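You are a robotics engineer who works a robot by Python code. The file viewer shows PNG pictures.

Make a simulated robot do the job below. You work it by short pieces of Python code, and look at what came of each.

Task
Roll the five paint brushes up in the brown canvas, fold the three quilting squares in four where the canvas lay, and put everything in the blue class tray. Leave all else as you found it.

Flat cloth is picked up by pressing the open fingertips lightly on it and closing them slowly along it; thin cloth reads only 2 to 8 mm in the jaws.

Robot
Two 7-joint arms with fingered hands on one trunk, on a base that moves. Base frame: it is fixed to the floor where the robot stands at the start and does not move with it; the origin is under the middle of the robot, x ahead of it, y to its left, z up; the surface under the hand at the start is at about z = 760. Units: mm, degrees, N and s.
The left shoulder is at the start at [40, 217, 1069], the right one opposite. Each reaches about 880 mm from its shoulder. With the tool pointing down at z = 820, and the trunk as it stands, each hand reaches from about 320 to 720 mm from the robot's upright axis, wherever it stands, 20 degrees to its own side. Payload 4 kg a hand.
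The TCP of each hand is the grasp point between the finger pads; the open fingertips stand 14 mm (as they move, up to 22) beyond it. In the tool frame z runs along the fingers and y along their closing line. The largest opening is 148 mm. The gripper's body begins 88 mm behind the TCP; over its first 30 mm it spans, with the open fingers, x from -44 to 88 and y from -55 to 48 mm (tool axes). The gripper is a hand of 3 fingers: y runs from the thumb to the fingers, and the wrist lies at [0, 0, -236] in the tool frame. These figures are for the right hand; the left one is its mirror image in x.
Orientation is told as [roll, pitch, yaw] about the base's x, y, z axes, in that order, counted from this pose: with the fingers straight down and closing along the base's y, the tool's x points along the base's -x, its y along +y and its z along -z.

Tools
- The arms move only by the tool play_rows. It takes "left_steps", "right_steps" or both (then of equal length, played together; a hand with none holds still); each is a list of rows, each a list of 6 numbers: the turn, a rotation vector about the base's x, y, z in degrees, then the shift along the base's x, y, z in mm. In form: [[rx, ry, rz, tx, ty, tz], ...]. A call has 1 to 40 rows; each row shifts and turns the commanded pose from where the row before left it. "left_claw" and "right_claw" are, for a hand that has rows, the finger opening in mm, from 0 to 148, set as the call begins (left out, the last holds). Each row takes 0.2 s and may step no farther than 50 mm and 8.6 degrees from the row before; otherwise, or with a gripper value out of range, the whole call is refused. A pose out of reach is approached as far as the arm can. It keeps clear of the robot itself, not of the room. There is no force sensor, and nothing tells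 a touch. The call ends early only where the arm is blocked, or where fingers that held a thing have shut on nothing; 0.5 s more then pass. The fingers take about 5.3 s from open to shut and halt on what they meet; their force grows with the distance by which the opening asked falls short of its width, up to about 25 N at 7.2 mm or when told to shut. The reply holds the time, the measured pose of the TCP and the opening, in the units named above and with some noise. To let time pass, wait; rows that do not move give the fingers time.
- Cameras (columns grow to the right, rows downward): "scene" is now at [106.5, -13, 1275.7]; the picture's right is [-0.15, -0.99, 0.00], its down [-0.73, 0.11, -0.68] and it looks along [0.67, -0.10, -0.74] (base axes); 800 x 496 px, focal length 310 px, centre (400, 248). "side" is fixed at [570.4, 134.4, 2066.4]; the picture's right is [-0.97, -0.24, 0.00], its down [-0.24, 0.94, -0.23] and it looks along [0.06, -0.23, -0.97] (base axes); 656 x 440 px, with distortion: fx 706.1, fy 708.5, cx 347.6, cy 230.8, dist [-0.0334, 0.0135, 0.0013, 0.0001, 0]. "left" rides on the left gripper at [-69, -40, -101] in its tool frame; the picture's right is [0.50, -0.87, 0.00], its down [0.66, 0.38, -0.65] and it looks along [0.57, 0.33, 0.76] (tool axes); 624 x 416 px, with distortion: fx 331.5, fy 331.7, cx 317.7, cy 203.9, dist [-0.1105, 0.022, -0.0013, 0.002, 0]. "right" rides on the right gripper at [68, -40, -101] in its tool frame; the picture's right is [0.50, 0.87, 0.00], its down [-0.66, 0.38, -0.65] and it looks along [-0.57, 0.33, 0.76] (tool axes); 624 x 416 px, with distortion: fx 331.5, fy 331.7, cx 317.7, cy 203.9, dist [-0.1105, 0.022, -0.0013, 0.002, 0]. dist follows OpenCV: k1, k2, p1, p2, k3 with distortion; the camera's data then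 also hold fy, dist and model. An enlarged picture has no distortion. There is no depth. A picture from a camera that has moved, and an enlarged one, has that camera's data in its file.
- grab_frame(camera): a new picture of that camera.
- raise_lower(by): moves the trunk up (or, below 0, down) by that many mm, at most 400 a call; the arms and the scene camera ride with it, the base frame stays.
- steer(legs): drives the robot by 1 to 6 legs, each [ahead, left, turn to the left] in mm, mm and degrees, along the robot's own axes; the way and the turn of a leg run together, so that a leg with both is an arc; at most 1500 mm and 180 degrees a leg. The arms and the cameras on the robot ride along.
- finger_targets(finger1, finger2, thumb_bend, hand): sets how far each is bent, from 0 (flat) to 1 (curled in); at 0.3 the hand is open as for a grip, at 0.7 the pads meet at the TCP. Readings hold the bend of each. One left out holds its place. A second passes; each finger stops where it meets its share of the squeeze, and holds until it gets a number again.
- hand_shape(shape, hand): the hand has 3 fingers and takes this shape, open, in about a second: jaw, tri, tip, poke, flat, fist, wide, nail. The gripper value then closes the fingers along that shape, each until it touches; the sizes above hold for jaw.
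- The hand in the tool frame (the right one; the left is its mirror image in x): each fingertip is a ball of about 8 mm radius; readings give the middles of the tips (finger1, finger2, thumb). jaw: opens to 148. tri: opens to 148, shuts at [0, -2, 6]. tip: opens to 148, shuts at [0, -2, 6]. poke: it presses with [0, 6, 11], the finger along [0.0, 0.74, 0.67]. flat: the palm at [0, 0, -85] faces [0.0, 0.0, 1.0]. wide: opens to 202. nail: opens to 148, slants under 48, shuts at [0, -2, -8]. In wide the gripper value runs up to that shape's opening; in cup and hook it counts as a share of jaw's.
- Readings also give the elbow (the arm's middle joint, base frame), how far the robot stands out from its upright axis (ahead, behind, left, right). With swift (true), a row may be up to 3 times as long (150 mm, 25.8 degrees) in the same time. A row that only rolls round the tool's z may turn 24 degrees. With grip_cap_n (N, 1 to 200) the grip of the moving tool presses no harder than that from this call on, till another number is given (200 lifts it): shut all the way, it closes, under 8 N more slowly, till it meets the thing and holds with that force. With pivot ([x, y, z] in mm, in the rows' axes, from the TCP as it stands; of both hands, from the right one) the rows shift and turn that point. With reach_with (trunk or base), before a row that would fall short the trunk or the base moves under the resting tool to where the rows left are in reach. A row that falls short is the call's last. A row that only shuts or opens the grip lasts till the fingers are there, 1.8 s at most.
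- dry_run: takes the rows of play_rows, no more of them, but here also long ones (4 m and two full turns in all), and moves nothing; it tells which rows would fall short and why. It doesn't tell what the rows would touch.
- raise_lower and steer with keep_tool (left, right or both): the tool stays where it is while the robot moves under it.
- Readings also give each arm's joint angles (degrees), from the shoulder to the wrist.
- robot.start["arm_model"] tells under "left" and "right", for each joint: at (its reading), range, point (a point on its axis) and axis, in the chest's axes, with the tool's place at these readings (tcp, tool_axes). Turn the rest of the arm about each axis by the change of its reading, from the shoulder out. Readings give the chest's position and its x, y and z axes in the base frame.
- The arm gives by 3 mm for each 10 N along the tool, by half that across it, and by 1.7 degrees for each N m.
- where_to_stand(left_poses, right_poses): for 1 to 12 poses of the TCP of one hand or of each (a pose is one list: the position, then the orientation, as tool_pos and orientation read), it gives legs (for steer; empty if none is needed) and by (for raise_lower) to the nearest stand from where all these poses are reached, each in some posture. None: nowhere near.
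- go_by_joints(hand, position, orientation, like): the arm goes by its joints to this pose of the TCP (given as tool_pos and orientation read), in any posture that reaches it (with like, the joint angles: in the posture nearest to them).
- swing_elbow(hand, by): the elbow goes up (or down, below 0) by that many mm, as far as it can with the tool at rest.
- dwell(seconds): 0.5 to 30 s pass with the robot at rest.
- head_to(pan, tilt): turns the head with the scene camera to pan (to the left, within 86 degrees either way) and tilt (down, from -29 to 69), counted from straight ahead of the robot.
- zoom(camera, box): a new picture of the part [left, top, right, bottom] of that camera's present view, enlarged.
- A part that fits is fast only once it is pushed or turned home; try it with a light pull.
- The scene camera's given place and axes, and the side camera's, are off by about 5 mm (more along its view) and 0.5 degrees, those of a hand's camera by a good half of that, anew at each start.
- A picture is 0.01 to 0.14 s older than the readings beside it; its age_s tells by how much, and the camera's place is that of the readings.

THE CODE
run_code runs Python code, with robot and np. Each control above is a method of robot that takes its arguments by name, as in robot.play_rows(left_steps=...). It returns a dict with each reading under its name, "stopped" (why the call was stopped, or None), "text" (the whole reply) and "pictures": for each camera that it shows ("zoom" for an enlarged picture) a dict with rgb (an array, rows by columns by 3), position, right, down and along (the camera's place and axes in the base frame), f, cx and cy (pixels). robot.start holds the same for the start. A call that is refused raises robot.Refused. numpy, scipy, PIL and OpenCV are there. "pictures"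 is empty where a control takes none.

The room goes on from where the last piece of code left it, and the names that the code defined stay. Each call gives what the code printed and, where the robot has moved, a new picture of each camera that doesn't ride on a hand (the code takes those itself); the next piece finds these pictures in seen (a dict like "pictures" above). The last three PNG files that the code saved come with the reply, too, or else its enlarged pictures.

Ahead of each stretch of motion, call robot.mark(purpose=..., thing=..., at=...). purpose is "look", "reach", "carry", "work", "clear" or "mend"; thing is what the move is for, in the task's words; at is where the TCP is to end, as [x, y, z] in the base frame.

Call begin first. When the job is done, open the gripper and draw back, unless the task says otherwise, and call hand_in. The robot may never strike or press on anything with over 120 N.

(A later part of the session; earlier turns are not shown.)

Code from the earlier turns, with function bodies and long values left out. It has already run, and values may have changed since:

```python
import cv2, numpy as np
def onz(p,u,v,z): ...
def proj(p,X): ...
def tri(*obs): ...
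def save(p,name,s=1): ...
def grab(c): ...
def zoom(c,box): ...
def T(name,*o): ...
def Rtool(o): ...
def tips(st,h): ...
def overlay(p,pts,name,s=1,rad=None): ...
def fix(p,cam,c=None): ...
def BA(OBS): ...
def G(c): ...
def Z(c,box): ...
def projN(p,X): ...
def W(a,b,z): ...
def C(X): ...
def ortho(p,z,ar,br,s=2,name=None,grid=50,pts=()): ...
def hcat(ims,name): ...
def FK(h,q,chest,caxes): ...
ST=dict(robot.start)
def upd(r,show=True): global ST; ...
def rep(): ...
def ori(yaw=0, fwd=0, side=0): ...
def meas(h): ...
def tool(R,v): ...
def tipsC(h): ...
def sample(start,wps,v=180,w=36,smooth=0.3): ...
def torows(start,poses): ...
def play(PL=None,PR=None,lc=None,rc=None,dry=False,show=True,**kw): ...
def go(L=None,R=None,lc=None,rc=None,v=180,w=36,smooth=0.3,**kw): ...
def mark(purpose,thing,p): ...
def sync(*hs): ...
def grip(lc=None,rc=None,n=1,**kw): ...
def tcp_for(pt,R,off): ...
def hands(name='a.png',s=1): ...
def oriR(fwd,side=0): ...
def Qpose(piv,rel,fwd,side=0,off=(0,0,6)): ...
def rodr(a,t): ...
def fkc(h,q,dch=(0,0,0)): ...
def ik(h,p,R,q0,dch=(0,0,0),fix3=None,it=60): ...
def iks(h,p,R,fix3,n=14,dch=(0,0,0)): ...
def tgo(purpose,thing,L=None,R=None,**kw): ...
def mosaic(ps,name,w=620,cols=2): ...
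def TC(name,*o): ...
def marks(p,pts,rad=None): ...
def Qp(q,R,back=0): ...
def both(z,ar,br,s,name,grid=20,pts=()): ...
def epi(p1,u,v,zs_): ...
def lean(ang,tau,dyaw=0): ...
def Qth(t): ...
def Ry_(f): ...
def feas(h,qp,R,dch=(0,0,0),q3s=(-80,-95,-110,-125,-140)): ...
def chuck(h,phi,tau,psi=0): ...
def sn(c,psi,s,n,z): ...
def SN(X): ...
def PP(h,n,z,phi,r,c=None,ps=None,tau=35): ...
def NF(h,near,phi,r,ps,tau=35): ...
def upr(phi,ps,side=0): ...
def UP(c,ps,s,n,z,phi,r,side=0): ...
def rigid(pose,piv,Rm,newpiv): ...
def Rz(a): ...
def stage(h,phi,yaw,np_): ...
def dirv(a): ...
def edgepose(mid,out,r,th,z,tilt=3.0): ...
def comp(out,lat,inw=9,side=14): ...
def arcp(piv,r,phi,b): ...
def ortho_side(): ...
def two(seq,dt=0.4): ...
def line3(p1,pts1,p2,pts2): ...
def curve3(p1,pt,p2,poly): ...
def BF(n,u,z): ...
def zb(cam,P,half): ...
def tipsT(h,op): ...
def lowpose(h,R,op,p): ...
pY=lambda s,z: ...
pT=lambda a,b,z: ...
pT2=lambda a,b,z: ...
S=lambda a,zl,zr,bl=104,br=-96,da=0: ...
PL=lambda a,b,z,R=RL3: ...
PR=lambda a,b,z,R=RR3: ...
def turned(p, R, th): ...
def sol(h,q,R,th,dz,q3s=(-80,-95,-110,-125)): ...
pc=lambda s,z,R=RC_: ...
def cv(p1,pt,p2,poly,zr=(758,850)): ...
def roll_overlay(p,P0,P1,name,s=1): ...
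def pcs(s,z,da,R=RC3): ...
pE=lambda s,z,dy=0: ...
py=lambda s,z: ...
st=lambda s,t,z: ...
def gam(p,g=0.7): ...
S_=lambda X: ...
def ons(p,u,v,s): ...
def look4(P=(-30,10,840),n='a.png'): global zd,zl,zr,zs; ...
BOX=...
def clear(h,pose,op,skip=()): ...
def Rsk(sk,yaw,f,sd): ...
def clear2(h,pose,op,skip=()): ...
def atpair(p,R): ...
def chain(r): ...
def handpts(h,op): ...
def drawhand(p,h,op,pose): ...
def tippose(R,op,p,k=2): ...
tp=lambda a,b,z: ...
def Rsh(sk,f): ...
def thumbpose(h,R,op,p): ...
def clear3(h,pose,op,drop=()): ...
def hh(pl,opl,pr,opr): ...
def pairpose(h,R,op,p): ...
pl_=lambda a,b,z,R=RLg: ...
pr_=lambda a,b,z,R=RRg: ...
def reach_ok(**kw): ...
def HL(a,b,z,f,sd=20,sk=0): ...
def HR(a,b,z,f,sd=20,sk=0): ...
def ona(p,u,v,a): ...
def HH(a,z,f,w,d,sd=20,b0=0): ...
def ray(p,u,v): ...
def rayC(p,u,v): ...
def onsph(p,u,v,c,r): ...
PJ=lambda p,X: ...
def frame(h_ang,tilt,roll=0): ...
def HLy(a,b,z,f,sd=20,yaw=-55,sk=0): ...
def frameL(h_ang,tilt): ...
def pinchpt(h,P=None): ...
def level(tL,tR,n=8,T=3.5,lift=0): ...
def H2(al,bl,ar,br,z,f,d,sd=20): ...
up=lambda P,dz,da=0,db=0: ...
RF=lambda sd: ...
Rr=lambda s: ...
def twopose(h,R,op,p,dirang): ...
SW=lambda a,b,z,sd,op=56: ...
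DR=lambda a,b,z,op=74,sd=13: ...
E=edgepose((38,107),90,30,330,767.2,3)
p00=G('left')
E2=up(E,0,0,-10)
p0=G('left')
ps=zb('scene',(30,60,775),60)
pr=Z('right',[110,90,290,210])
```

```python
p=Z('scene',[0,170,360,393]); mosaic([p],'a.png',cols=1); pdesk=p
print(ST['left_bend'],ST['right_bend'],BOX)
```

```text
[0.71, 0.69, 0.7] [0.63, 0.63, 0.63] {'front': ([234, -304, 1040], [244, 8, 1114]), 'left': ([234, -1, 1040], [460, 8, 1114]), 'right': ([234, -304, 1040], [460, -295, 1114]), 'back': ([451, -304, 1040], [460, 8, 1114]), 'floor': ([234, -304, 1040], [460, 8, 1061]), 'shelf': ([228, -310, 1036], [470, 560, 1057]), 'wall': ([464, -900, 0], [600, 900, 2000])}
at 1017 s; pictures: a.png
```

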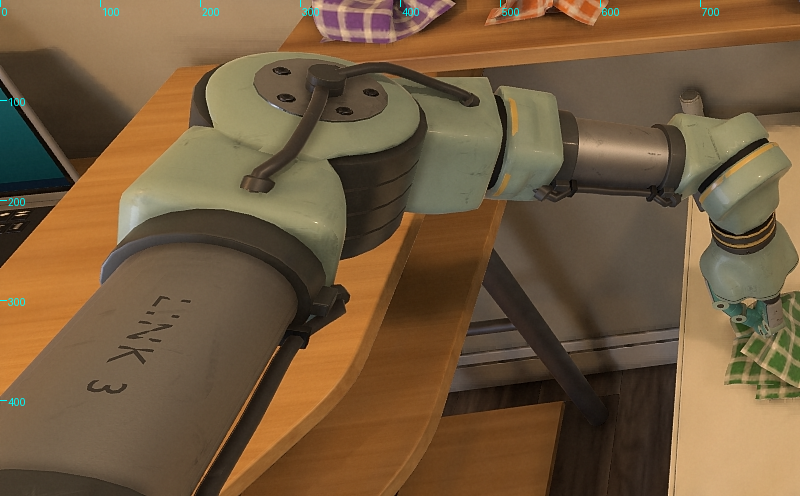

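```python
S0=G('scene')
for z in (760,850,900,950):
    print(z,[C(onz(S0,u,v,z))[:2].round().tolist() for u,v in [(213,205),(195,245),(172,295),(160,330),(150,348),(130,365),(65,410)]])
print('low',[C(onz(S0,u,v,700))[:2].round().tolist() for u,v in [(236,225),(215,290),(198,350),(185,380),(160,400)]])
mosaic([G('side'),G('right')],'a.png')
```

```text
760 [[582.0, 550.0], [382.0, 552.0], [190.0, 556.0], [82.0, 547.0], [35.0, 553.0], [-3.0, 582.0], [-88.0, 675.0]]
850 [[462.0, 480.0], [287.0, 482.0], [120.0, 485.0], [25.0, 478.0], [-16.0, 482.0], [-50.0, 508.0], [-124.0, 589.0]]
900 [[395.0, 441.0], [234.0, 443.0], [80.0, 446.0], [-7.0, 439.0], [-45.0, 443.0], [-76.0, 467.0], [-144.0, 542.0]]
950 [[329.0, 403.0], [182.0, 404.0], [41.0, 407.0], [-38.0, 400.0], [-73.0, 404.0], [-101.0, 426.0], [-164.0, 494.0]]
low [[531.0, 482.0], [240.0, 480.0], [47.0, 472.0], [-30.0, 480.0], [-70.0, 523.0]]
at 1017 s; pictures: a.png
```

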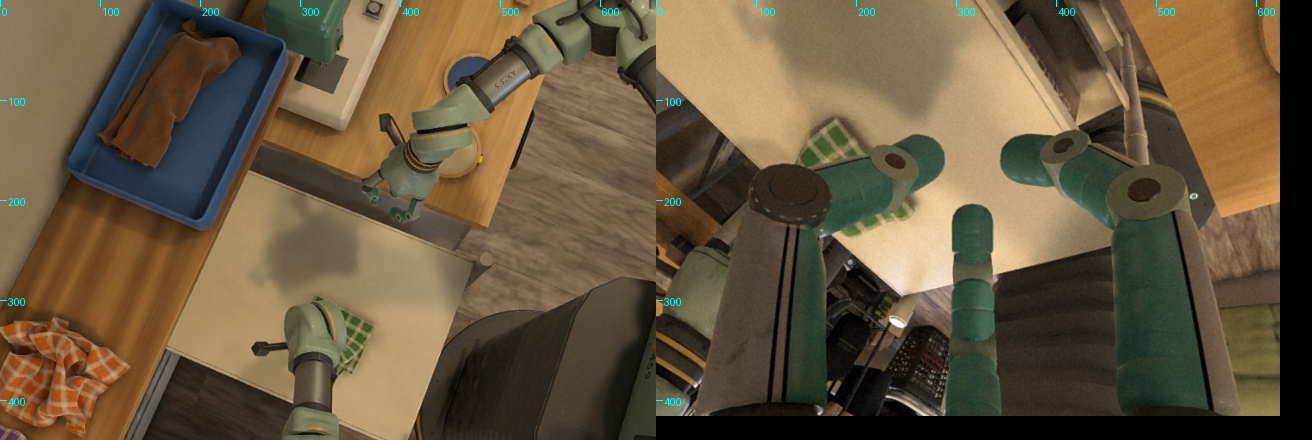

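```python
p1=Z('left',[60,0,240,120]); p2=Z('left',[60,200,240,320]); p3=zb('side',(60,185,760),30); p4=zb('scene',(60,185,760),25)
mosaic([p1,p2,p3,p4],'a.png')
for z in (755,760,765): print(z,[C(onz(G('left'),u,v,z)).round(1).tolist() for u,v in [(152,0),(110,265)]])
```

```text
755 [[48.0, 183.8, 755.0], [-172.2, 175.2, 755.0]]
760 [[49.7, 181.9, 760.0], [-163.9, 173.5, 760.0]]
765 [[51.5, 179.9, 765.0], [-155.6, 171.8, 765.0]]
at 1017 s; pictures: a.png
```

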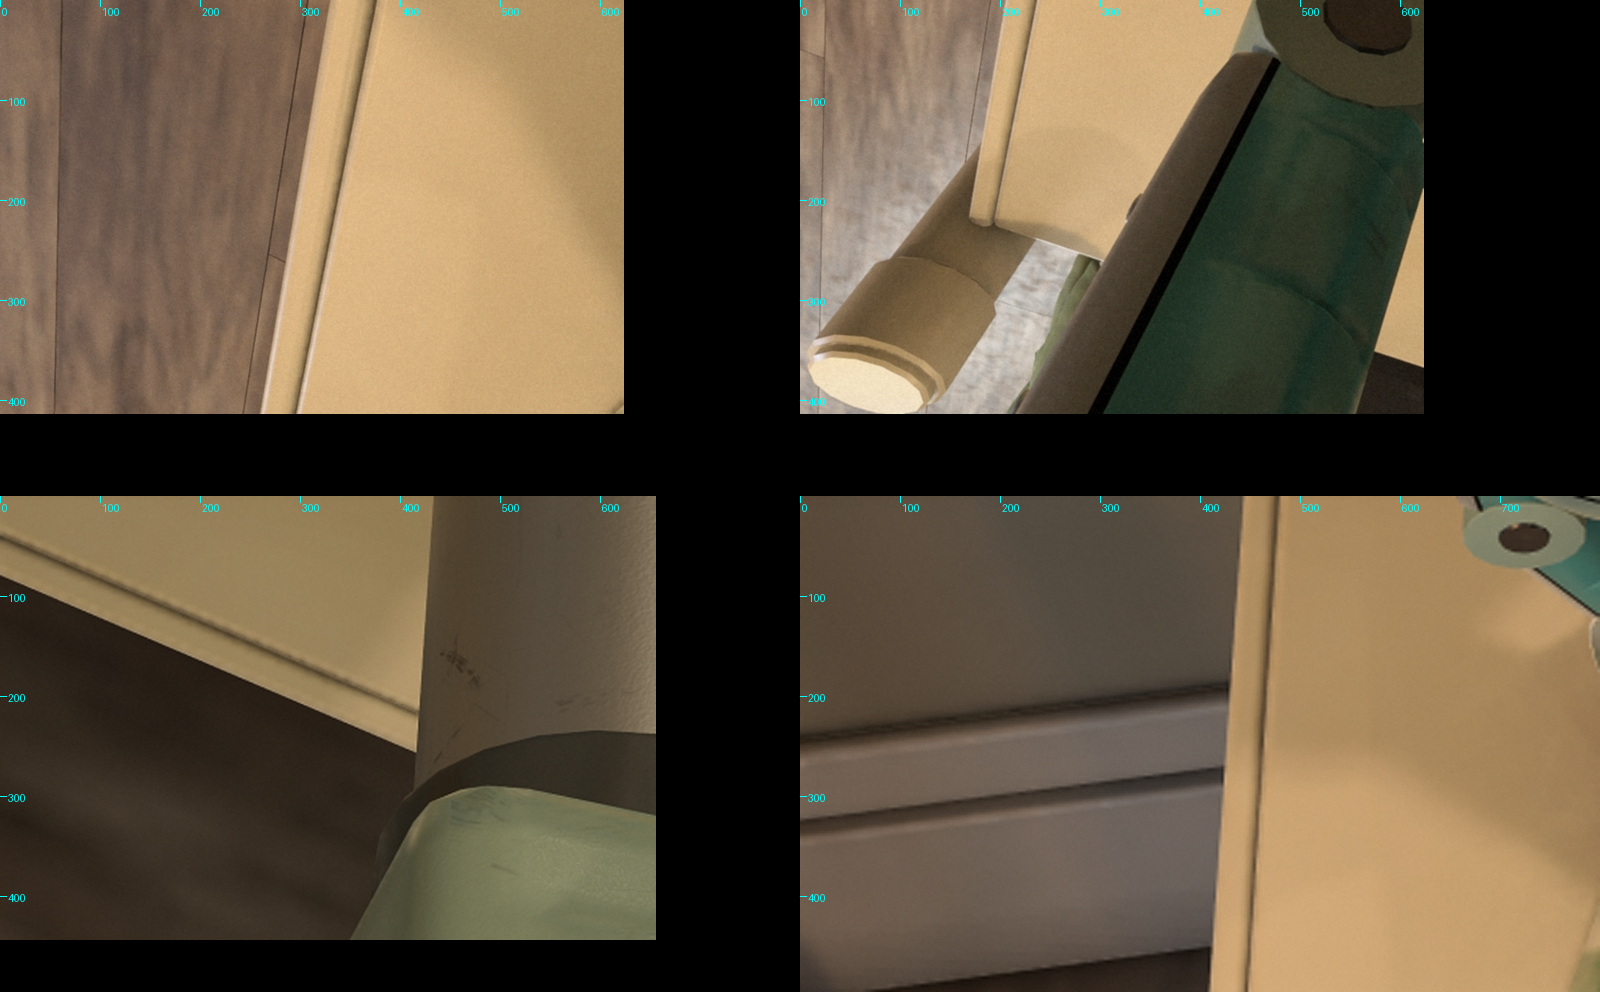

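```python
print(C(onz(p4,428,250,760)),C(onz(p3,200,163,760)))
E3=(np.array([E2[0][0]-1,112.0,E2[0][2]+2.2]),E2[1])
tgo('mend','green quilting square',L=[up(E3,14,0,-5)+(55,),E3+(25,)],grip_cap_n=8,smooth=0.2)
tgo('mend','green quilting square',L=[up(E3,0,0,10)+(20,),('wait',0.3),up(E3,28,0,4)+(60,)],lc=56,smooth=0.1,grip_cap_n=200)
both(765,(-60,120),(-30,180),4,'a.png'); hands('b.png')
```

```text
[ 61.1 182.8 760. ] [ 84.7 184.4 760. ]
left [ 37.9 110.7 779. ] err [ 0.9 -1.3  2.8] [ 0.1 -0.1 -0.1] grip 0.0 tipz [772.1 772.1 773. ] q [  79   13 -124   74 -110   64   17] elb [ -92.  282. 1187.]
left [ 37.4 115.9 804.5] err [ 0.4 -0.1  0.3] [ 0.1  0.  -0.1] grip 55.2 tipz [800.6 796.9 797.1] q [  83   15 -124   78 -110   66   18] elb [ -90.  294. 1208.]
at 1021 s; pictures: scene, side, a.png, b.png
```

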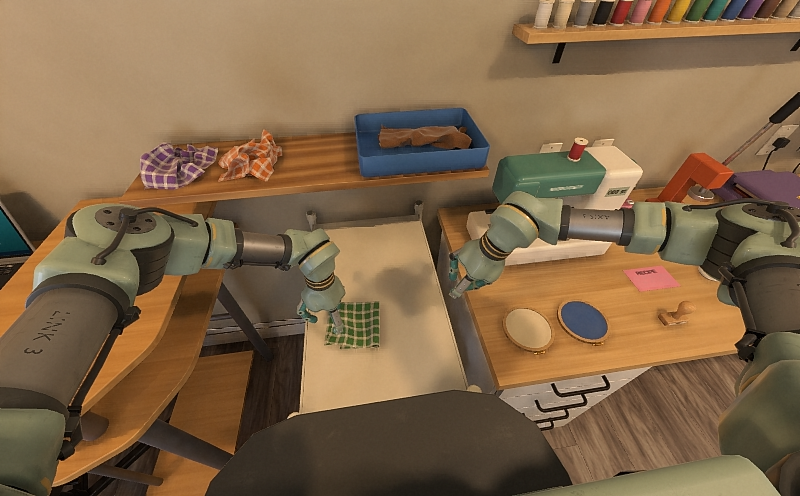

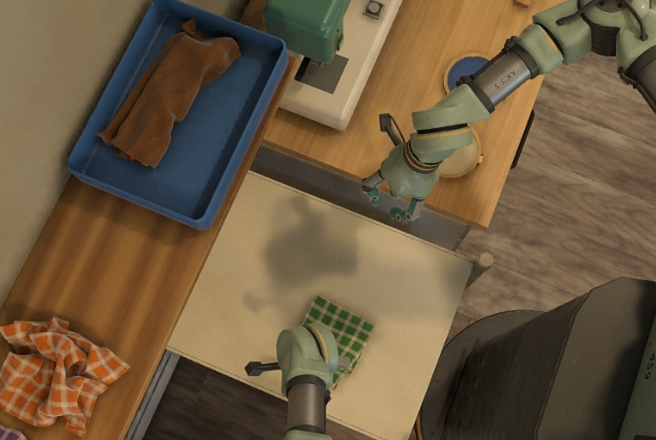

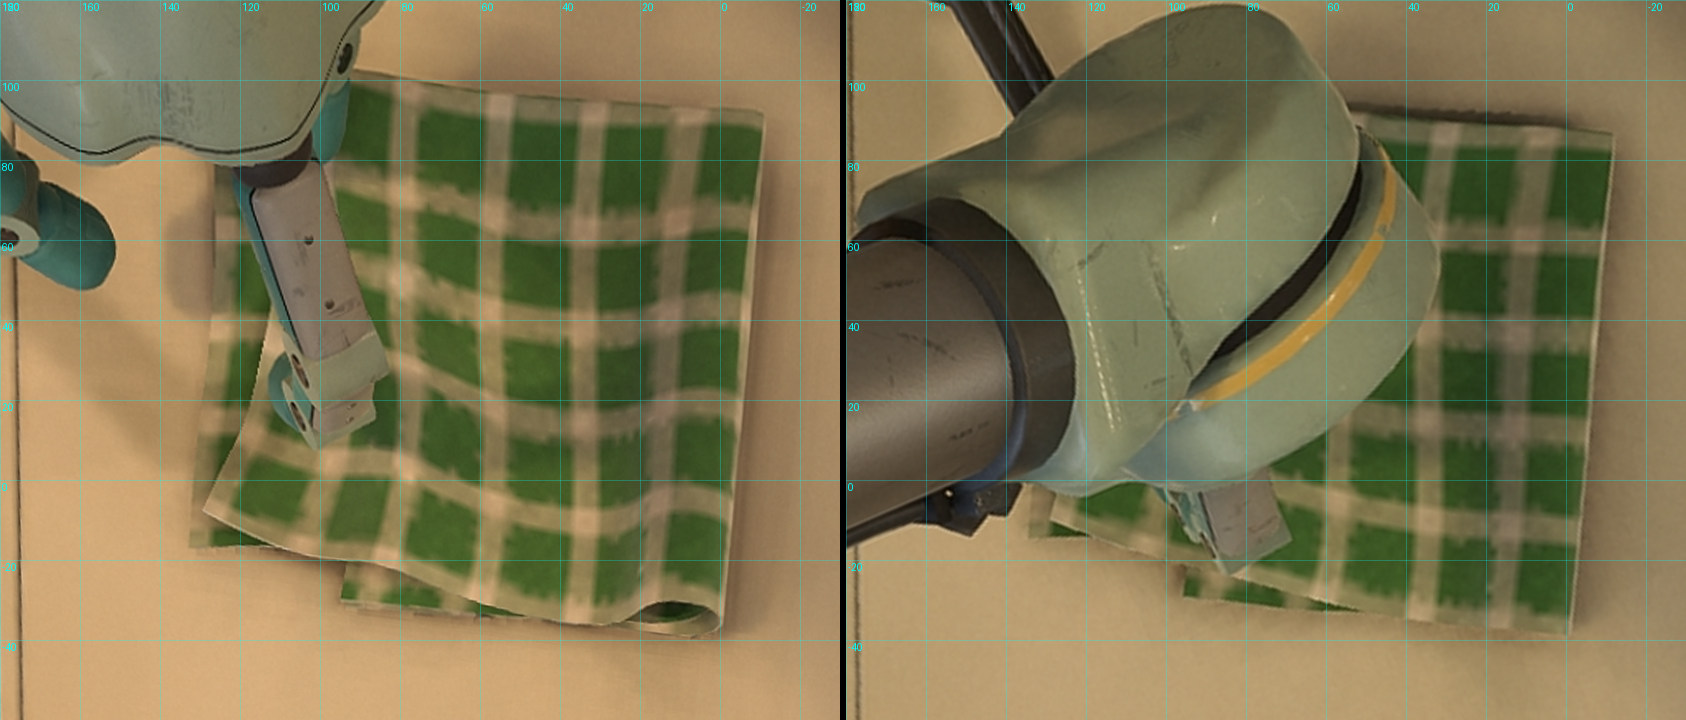

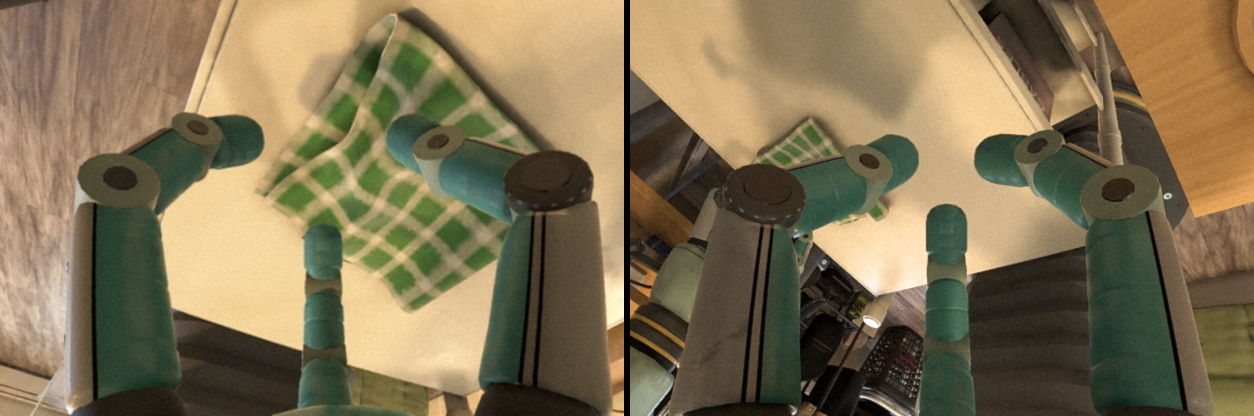

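```python
DR=lambda a,b,z,op=56,sd=14: twopose('left',ori(60,0,sd),op,(a,b,z),270)
tgo('mend','green quilting square',L=[DR(34,72,795)+(60,),DR(34,58,781)+(45,),DR(34,56,771)+(15,),('wait',0.2),DR(34,149,771)+(55,),('wait',0.2),DR(34,150,805)+(60,)],smooth=0.2,grip_cap_n=200)
both(765,(-60,120),(50,260),4,'a.png'); hands('b.png')
```

```text
left [ 34.9 165.4 815.9] err [ 0.9 -0.6  0.7] [-0.  -0.2 -0.1] grip 55.5 tipz [818.9 805.  805.5] q [  85   15 -128   80 -116   75   18] elb [ -88.  294. 1222.]
at 1026 s; pictures: scene, side, a.png, b.png
```

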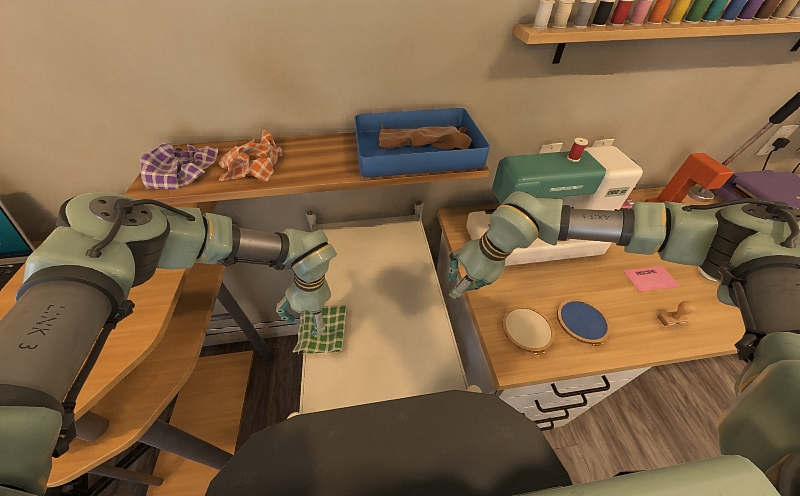

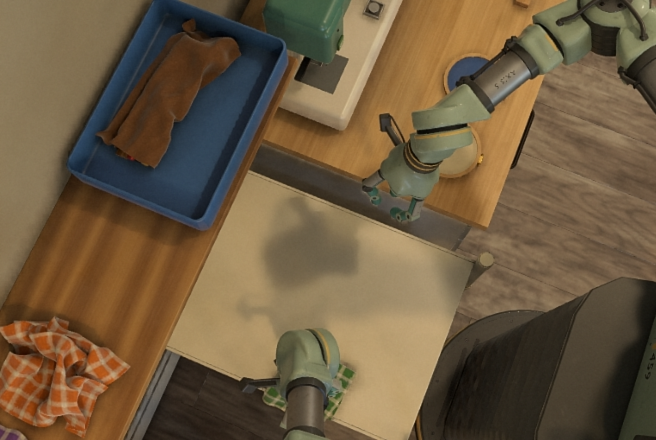

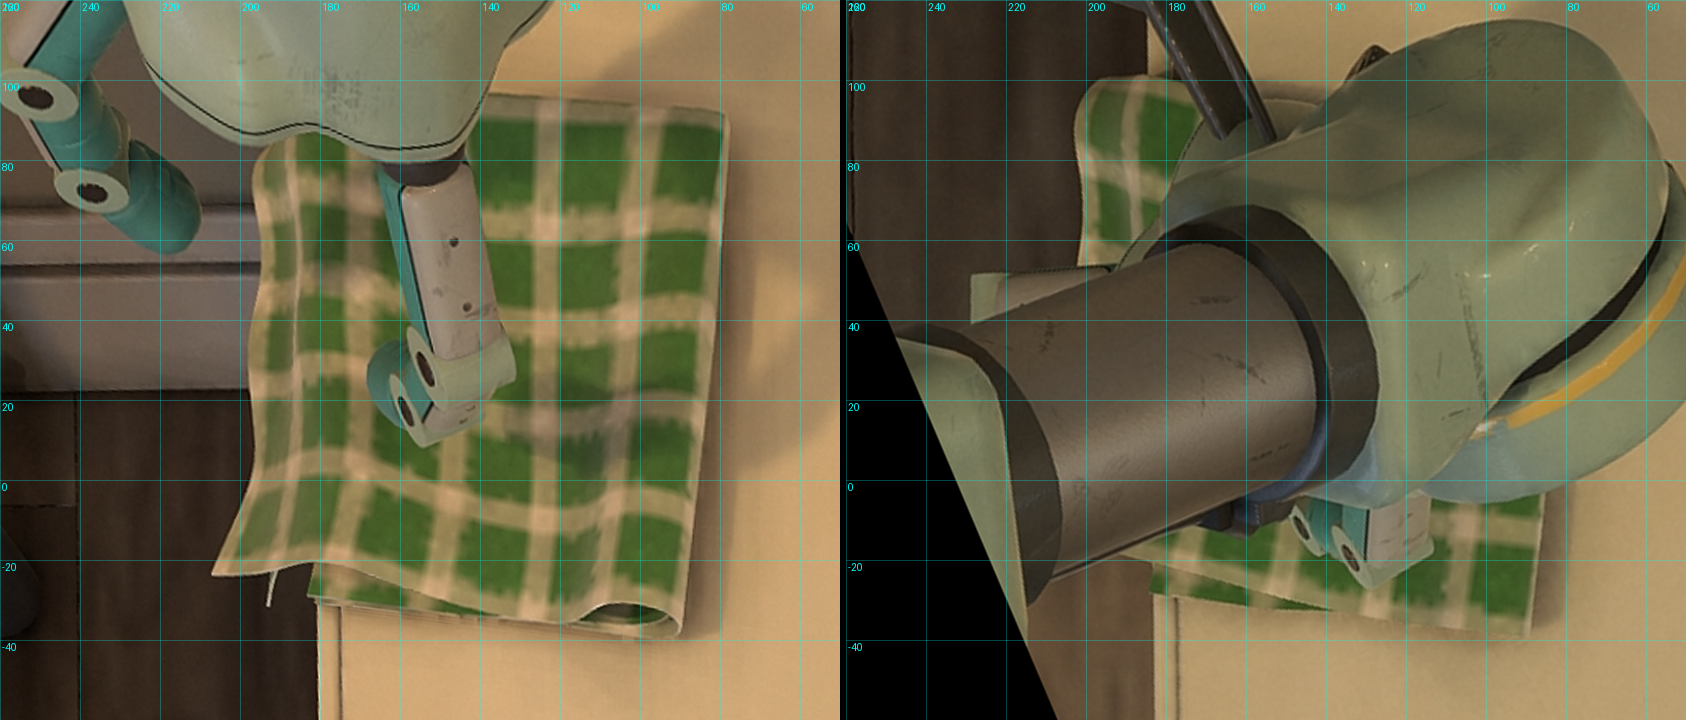

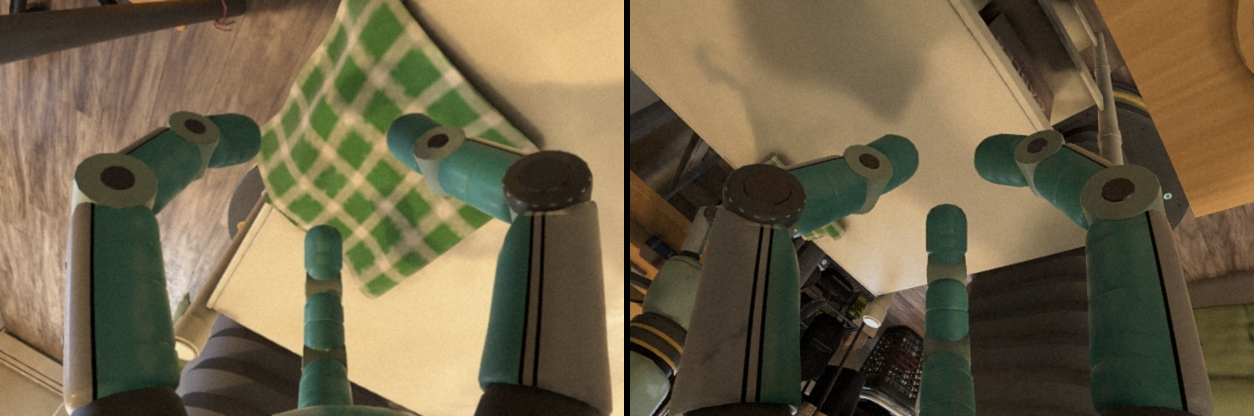

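```python
BOX['desk']=([-60,438,700],[460,900,905]); BOX['cart']=([-172,-185,700],[420,184,760])
RS=frame(-62,44,90)
P1=Qp((35,240,790),RS); print(clear3('left',P1,44))
tgo('mend','green quilting square',L=[Qp((35,215,825),frame(-45,18,90))+(90,),P1+(80,)],lc=44,w=40)
pl=G('left'); ps=zb('scene',(30,200,750),45); pd=zb('side',(30,200,750),55); mosaic([pl,Z('left',[200,0,560,240]),ps,pd],'a.png')
```

```text
(27, 'desk', [0, 45, -236])
left [ 33.8 243.5 794.9] err [ 0.8 -0.2  0.6] [0.1 0.  0.2] grip 44.9 tipz [781.1 779.5 811.6] q [ 56  53 -95  82 -65  27 -75] elb [-247.  494. 1130.]
at 1029 s; pictures: scene, side, a.png
```

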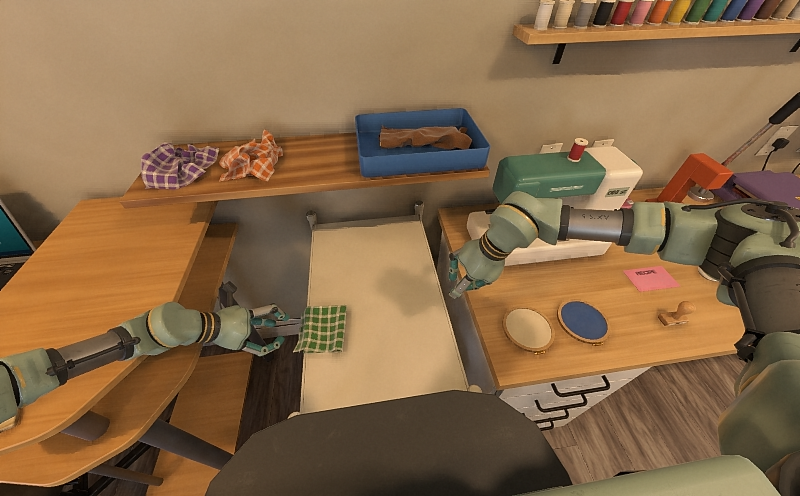

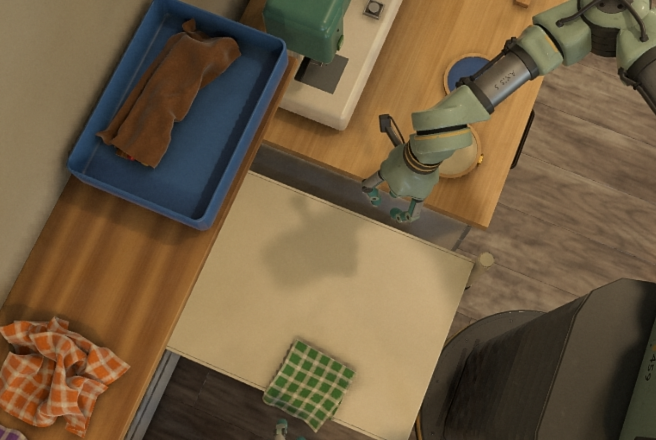

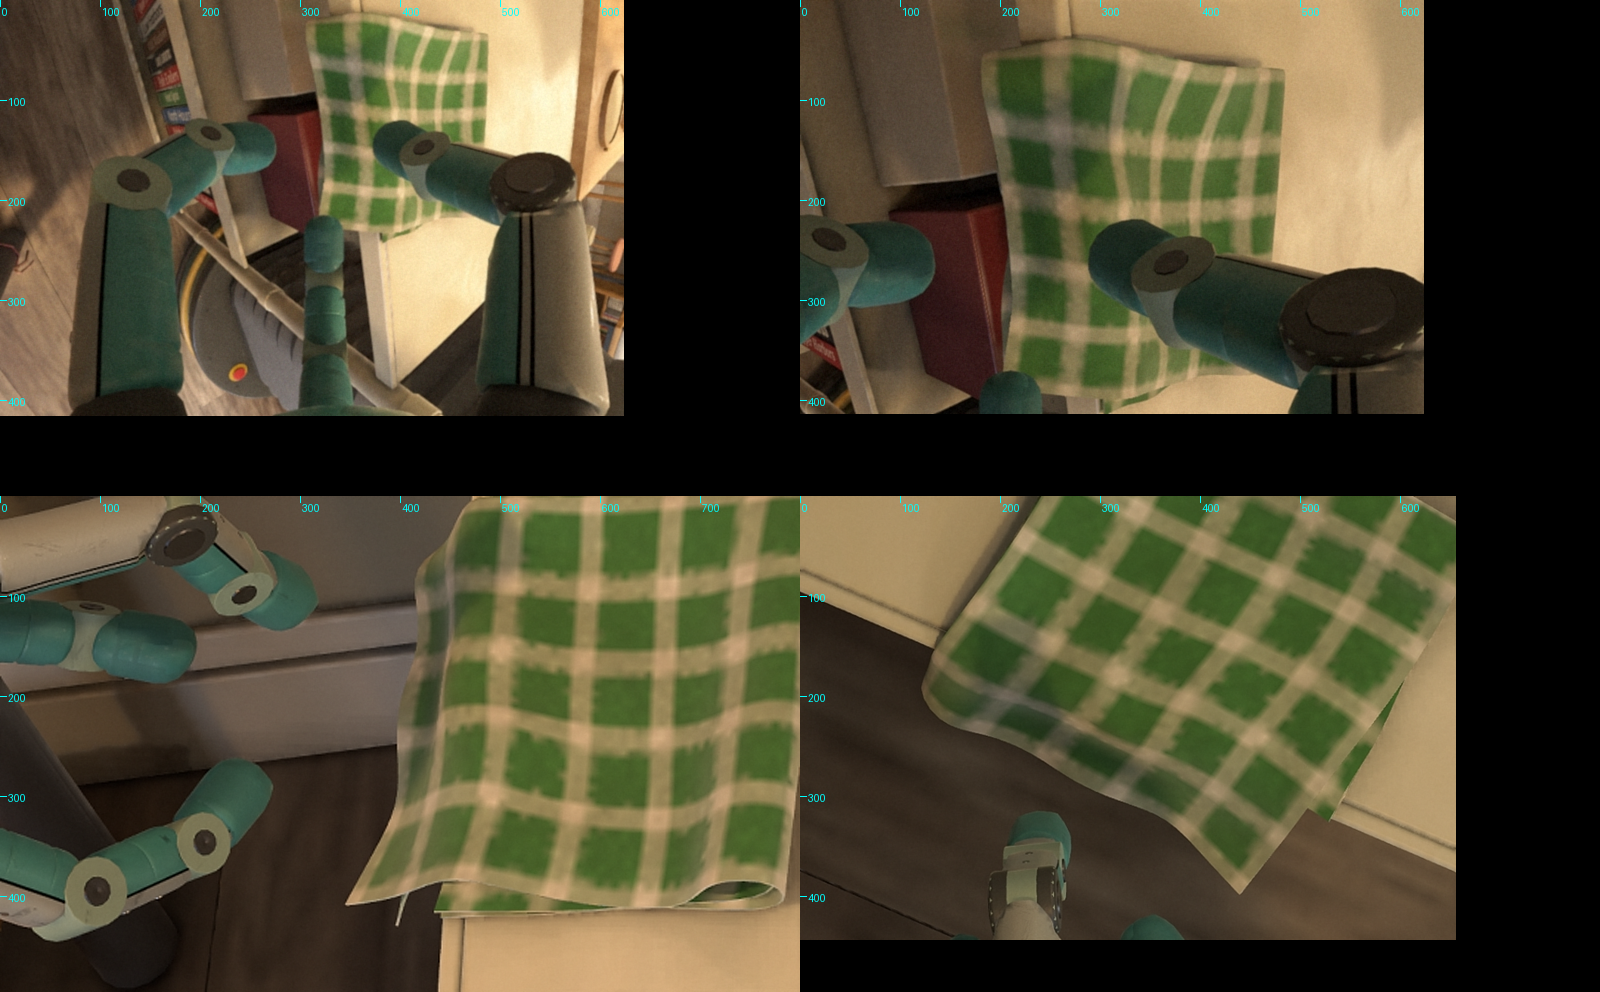

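```python
pz=Z('left',[200,0,560,240])
TC('near corner',(ps,346,408),(pd,440,398))
TC('far corner',(pz,183,60),(ps,417,80))
TC('far corner',(pz,183,60),(pd,122,192))
edge_s=[(346,408),(398,310),(400,230),(415,150),(417,80)]
edge_d=[(122,192),(150,225),(215,248),(290,290),(370,320),(440,398)]
for p in [(195,130),(205,205),(208,270),(212,335)]: print(cv(pz,p,ps,edge_s,(700,790)),cv(pz,p,pd,edge_d,(700,790)))
for z in (725,735,745): print(C(onz(ps,397,429,z)))
print(C(onz(pz,85,185,730)),C(onz(pz,195,175,730)))
p5=Z('left',[270,150,420,250]); mosaic([p5],'a.png',cols=1)
```

```text
near corner [-11.4 214.9 739.2] [0.4, 0.4]
far corner [ 95.8 202.  741.3] [4.3, 4.3]
far corner [101.4 197.5 739.3] [1.4, 1.4]
(np.float64(0.1), array([ 78.5, 201.3, 745.5])) (np.float64(0.0), array([ 78.4, 202. , 746.5]))
(np.float64(0.0), array([ 54.4, 201.3, 745.2])) (np.float64(0.0), array([ 54.6, 202.6, 747. ]))
(np.float64(0.1), array([ 31.5, 202.6, 743.2])) (np.float64(0.2), array([ 31.7, 203.1, 744. ]))
(np.float64(0.0), array([  6.9, 204.9, 743. ])) (np.float64(0.1), array([  7.8, 206.4, 745. ]))
[-12.3 203.7 725. ]
[-17.2 200.9 735. ]
[-22.  198.2 745. ]
[ 67.2 236.8 730. ] [ 63.8 192.5 730. ]
at 1029 s; pictures: a.png
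```

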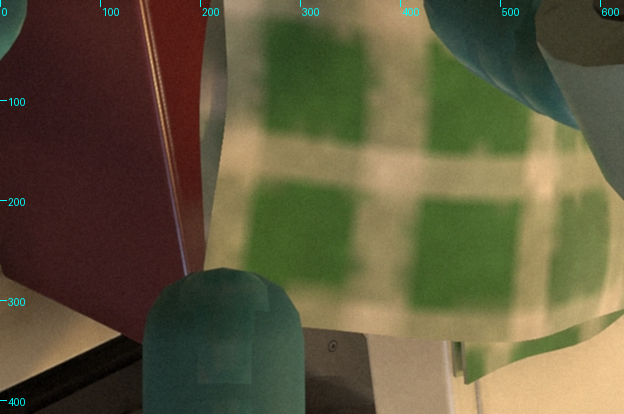

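```python
def onb(p,u,v,b):
    o,d=rayC(p,u,v); return o+d*(b-o[1])/d[1]
print('side strip near',onb(p5,372,380,184).round(1),onb(p5,452,380,184).round(1))
print('far',onb(pz,215,20,184).round(1),onb(pz,257,20,184).round(1))
print('grey box',onb(pz,195,175,175).round(),onb(pz,85,185,175).round(),'red box',onb(pz,150,212,175).round())
print('2nd layer edge',[onb(p5,200,150,b).round(1) for b in (192,196,200)])
for b in (195,200): print(onb(ps,397,429,b))
pp=Z('left',[300,120,345,150]); pq=Z('left',[300,170,345,200]); pr=Z('right',[130,180,230,247]); mosaic([pp,pq,pr],'a.png')
```

```text
side strip near [-35.5 184.  745.7] [-29.2 184.  764. ]
far [110.8 184.  741.7] [106.  184.  761.2]
grey box [ 62. 175. 706.] [ 62. 175. 597.] red box [ 47. 175. 664.]
2nd layer edge [array([  2.4, 192. , 718.4]), array([  4.7, 196. , 724.2]), array([  7.1, 200. , 730. ])]
[-27.5 195.  756.4]
[-18.8 200.  738.4]
at 1029 s; pictures: a.png
```

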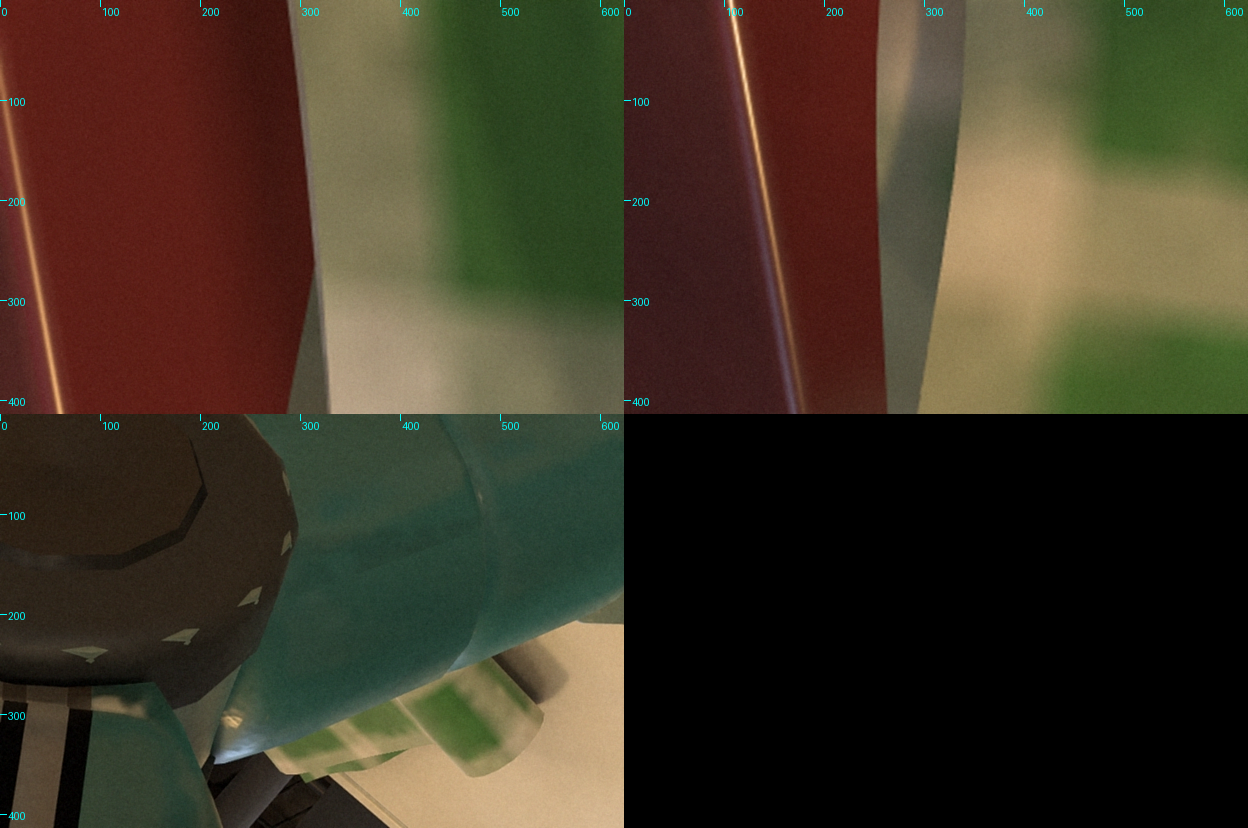

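```python
mark('mend','green quilting square',(32,192,717))
upd(robot.finger_targets(finger1=0.68,finger2=0.68,thumb_bend=0.2,hand='left'),False); print(ST['left_fingertips'])
RS=frame(-68,42,90)
def PP(p,R,h='left'):
    T=np.array(ST[h+'_fingertips']); return (np.array(p,float)-tool(R,(T[0]+T[1])/2),R)
seq=[PP((30,226,755),RS)+(60,),PP((30,221,718),RS)+(60,),PP((32,206,716),RS)+(40,)]
print([clear3('left',s,6)[:2] for s in seq])
tgo('mend','green quilting square',L=seq,smooth=0.25)
print(tipsC('left'))
pl=G('left'); ps=zb('scene',(30,200,750),45); pd=zb('side',(30,200,750),55); mosaic([pl,Z('left',[230,60,470,220]),ps,pd],'a.png')
```

```text
[[-9.5, 5.8, 5.8], [9.7, 5.3, 5.9], [-0.5, -83.7, 4.3]]
[(23, 'cart'), (14, 'cart'), (-1, 'cart')]
left [ 33.3 205.1 724.6] err [ 1.1 -0.7  0.5] [-0.1 -0.1 -0. ] grip 89.6 tipz [716.4 716.7 791.4] q [ 49  42 -90  68 -64  33 -89] elb [-228.  443. 1077.]
[[ 42.  209.1 716.4]
 [ 24.3 201.5 716.7]
 [ 60.6 138.  791.4]]
at 1033 s; pictures: scene, side, a.png
```

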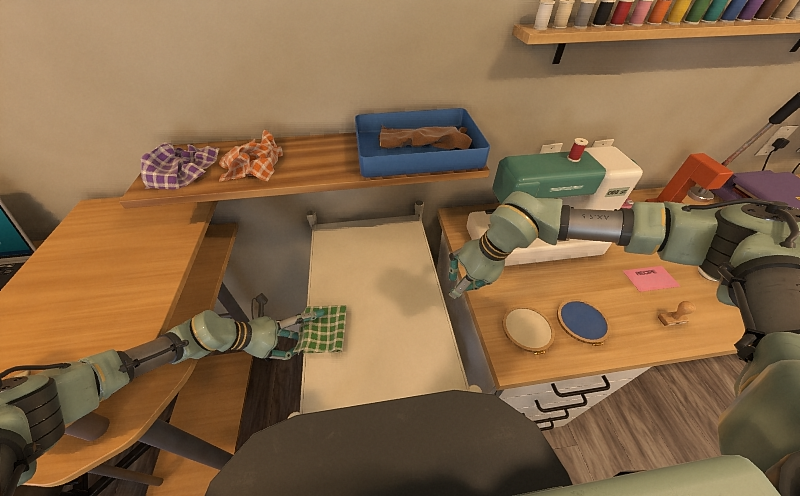

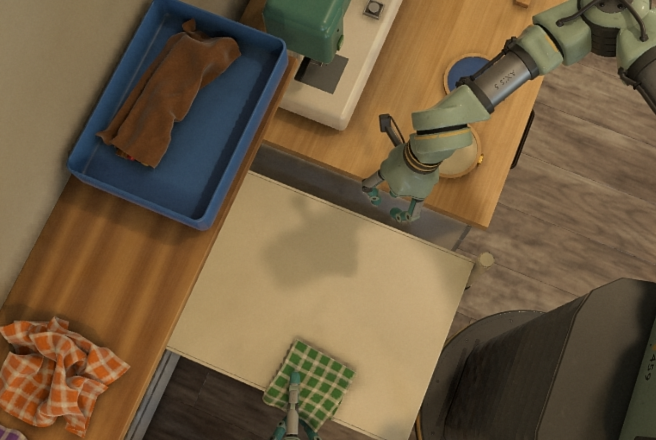

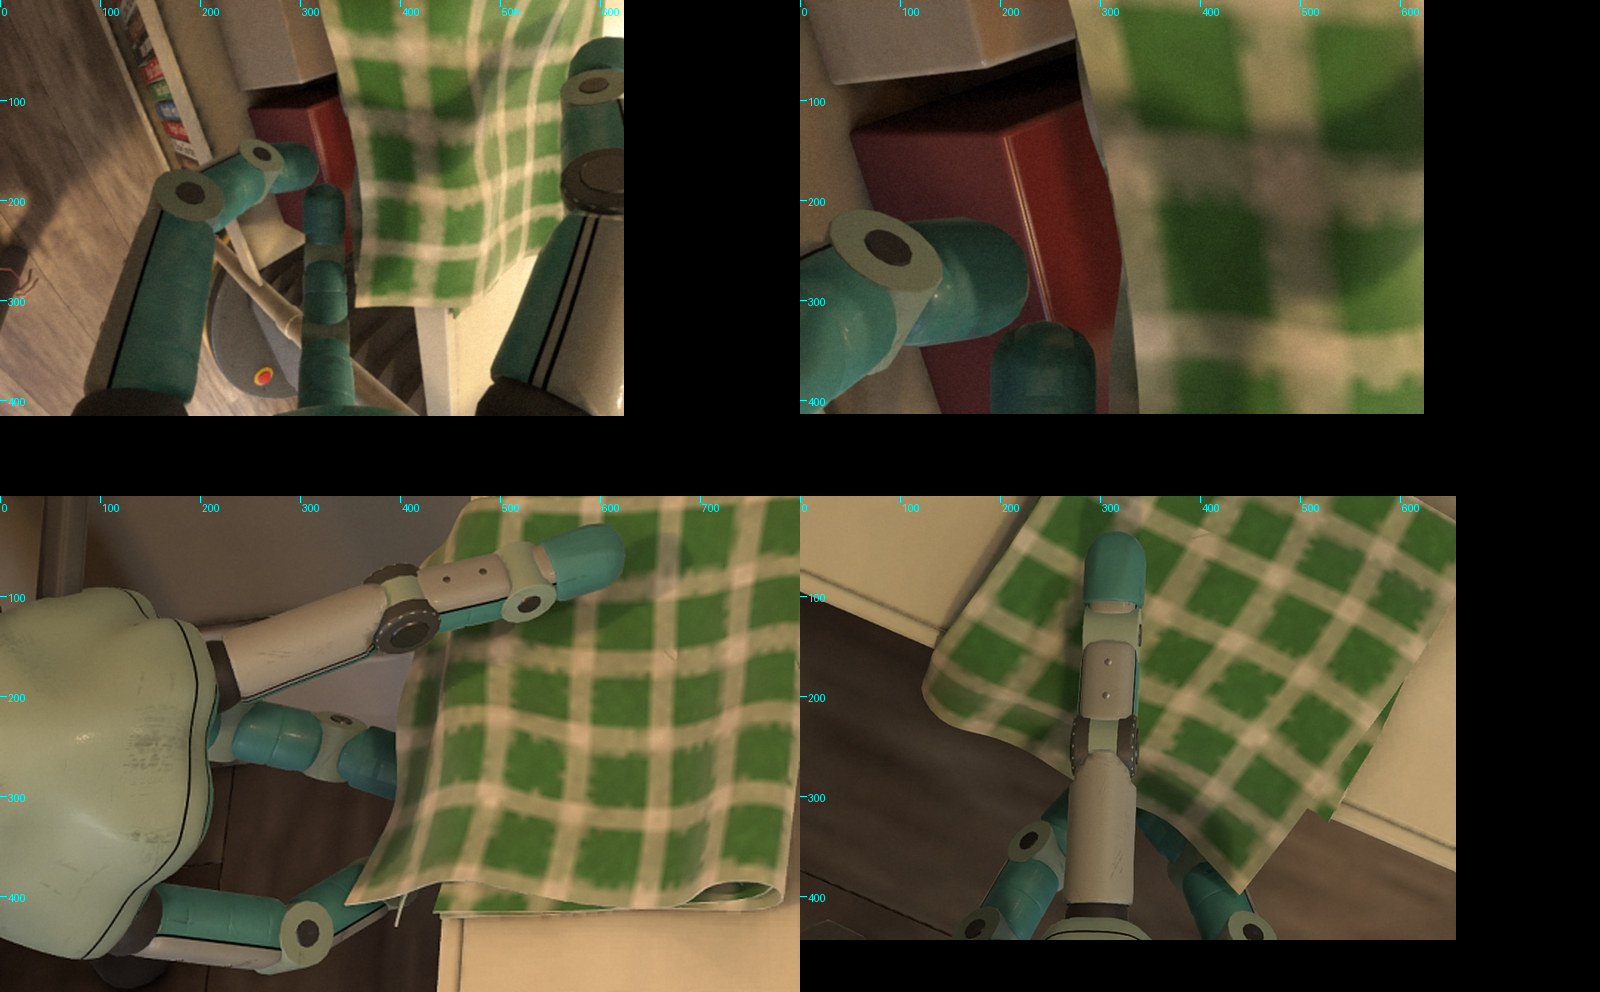

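```python
pn=Z('left',[230,60,470,220])
TC('red top',(pn,200,138),(pz,150,212)); TC('red bottom',(pn,50,132),(pz,90,213)); TC('grey bottom',(pn,35,83),(pz,85,186)); TC('grey top',(pn,185,68),(pz,160,178))
print([onb(pn,320,260,b).round(1) for b in (188,192,196,200)])
```

```text
red top [ 47.4 166.6 658.6] [4.5, 4.5]
red bottom [ 33.9 110.7 455.4] [1.0, 1.0]
grey bottom [ 57.6 121.3 480.6] [0.9, 0.9]
grey top [ 58.1 122.6 597.6] [0.3, 0.3]
[array([ 37.3, 188. , 726.7]), array([ 39.5, 192. , 731.7]), array([ 41.7, 196. , 736.6]), array([ 43.9, 200. , 741.6])]
at 1033 s; pictures: 2327_zoom.png
```

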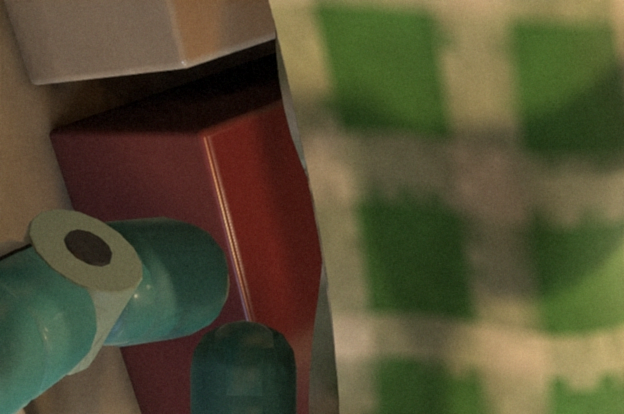

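```python
seq=[PP((37,184,716.5),RS)+(35,),PP((37,187,724),RS)+(25,),PP((37,194,730.5),RS)+(25,),PP((37,200,740),RS)+(25,),PP((37,203,753),RS)+(25,)]
tgo('mend','green quilting square',L=seq,smooth=0.2)
print(tipsC('left'))
pl=G('left'); ps=zb('scene',(30,200,750),45); pd=zb('side',(30,200,750),55); mosaic([pl,Z('left',[200,60,440,220]),ps,pd],'a.png')
```

```text
left [ 38.6 202.2 761.5] err [ 1.5 -0.6  0.4] [-0.1 -0.1 -0. ] grip 89.6 tipz [753.3 753.6 828.3] q [ 54  45 -94  75 -67  31 -80] elb [-221.  458. 1105.]
[[ 47.3 206.2 753.3]
 [ 29.7 198.6 753.6]
 [ 66.  135.1 828.3]]
at 1036 s; pictures: scene, side, a.png
```

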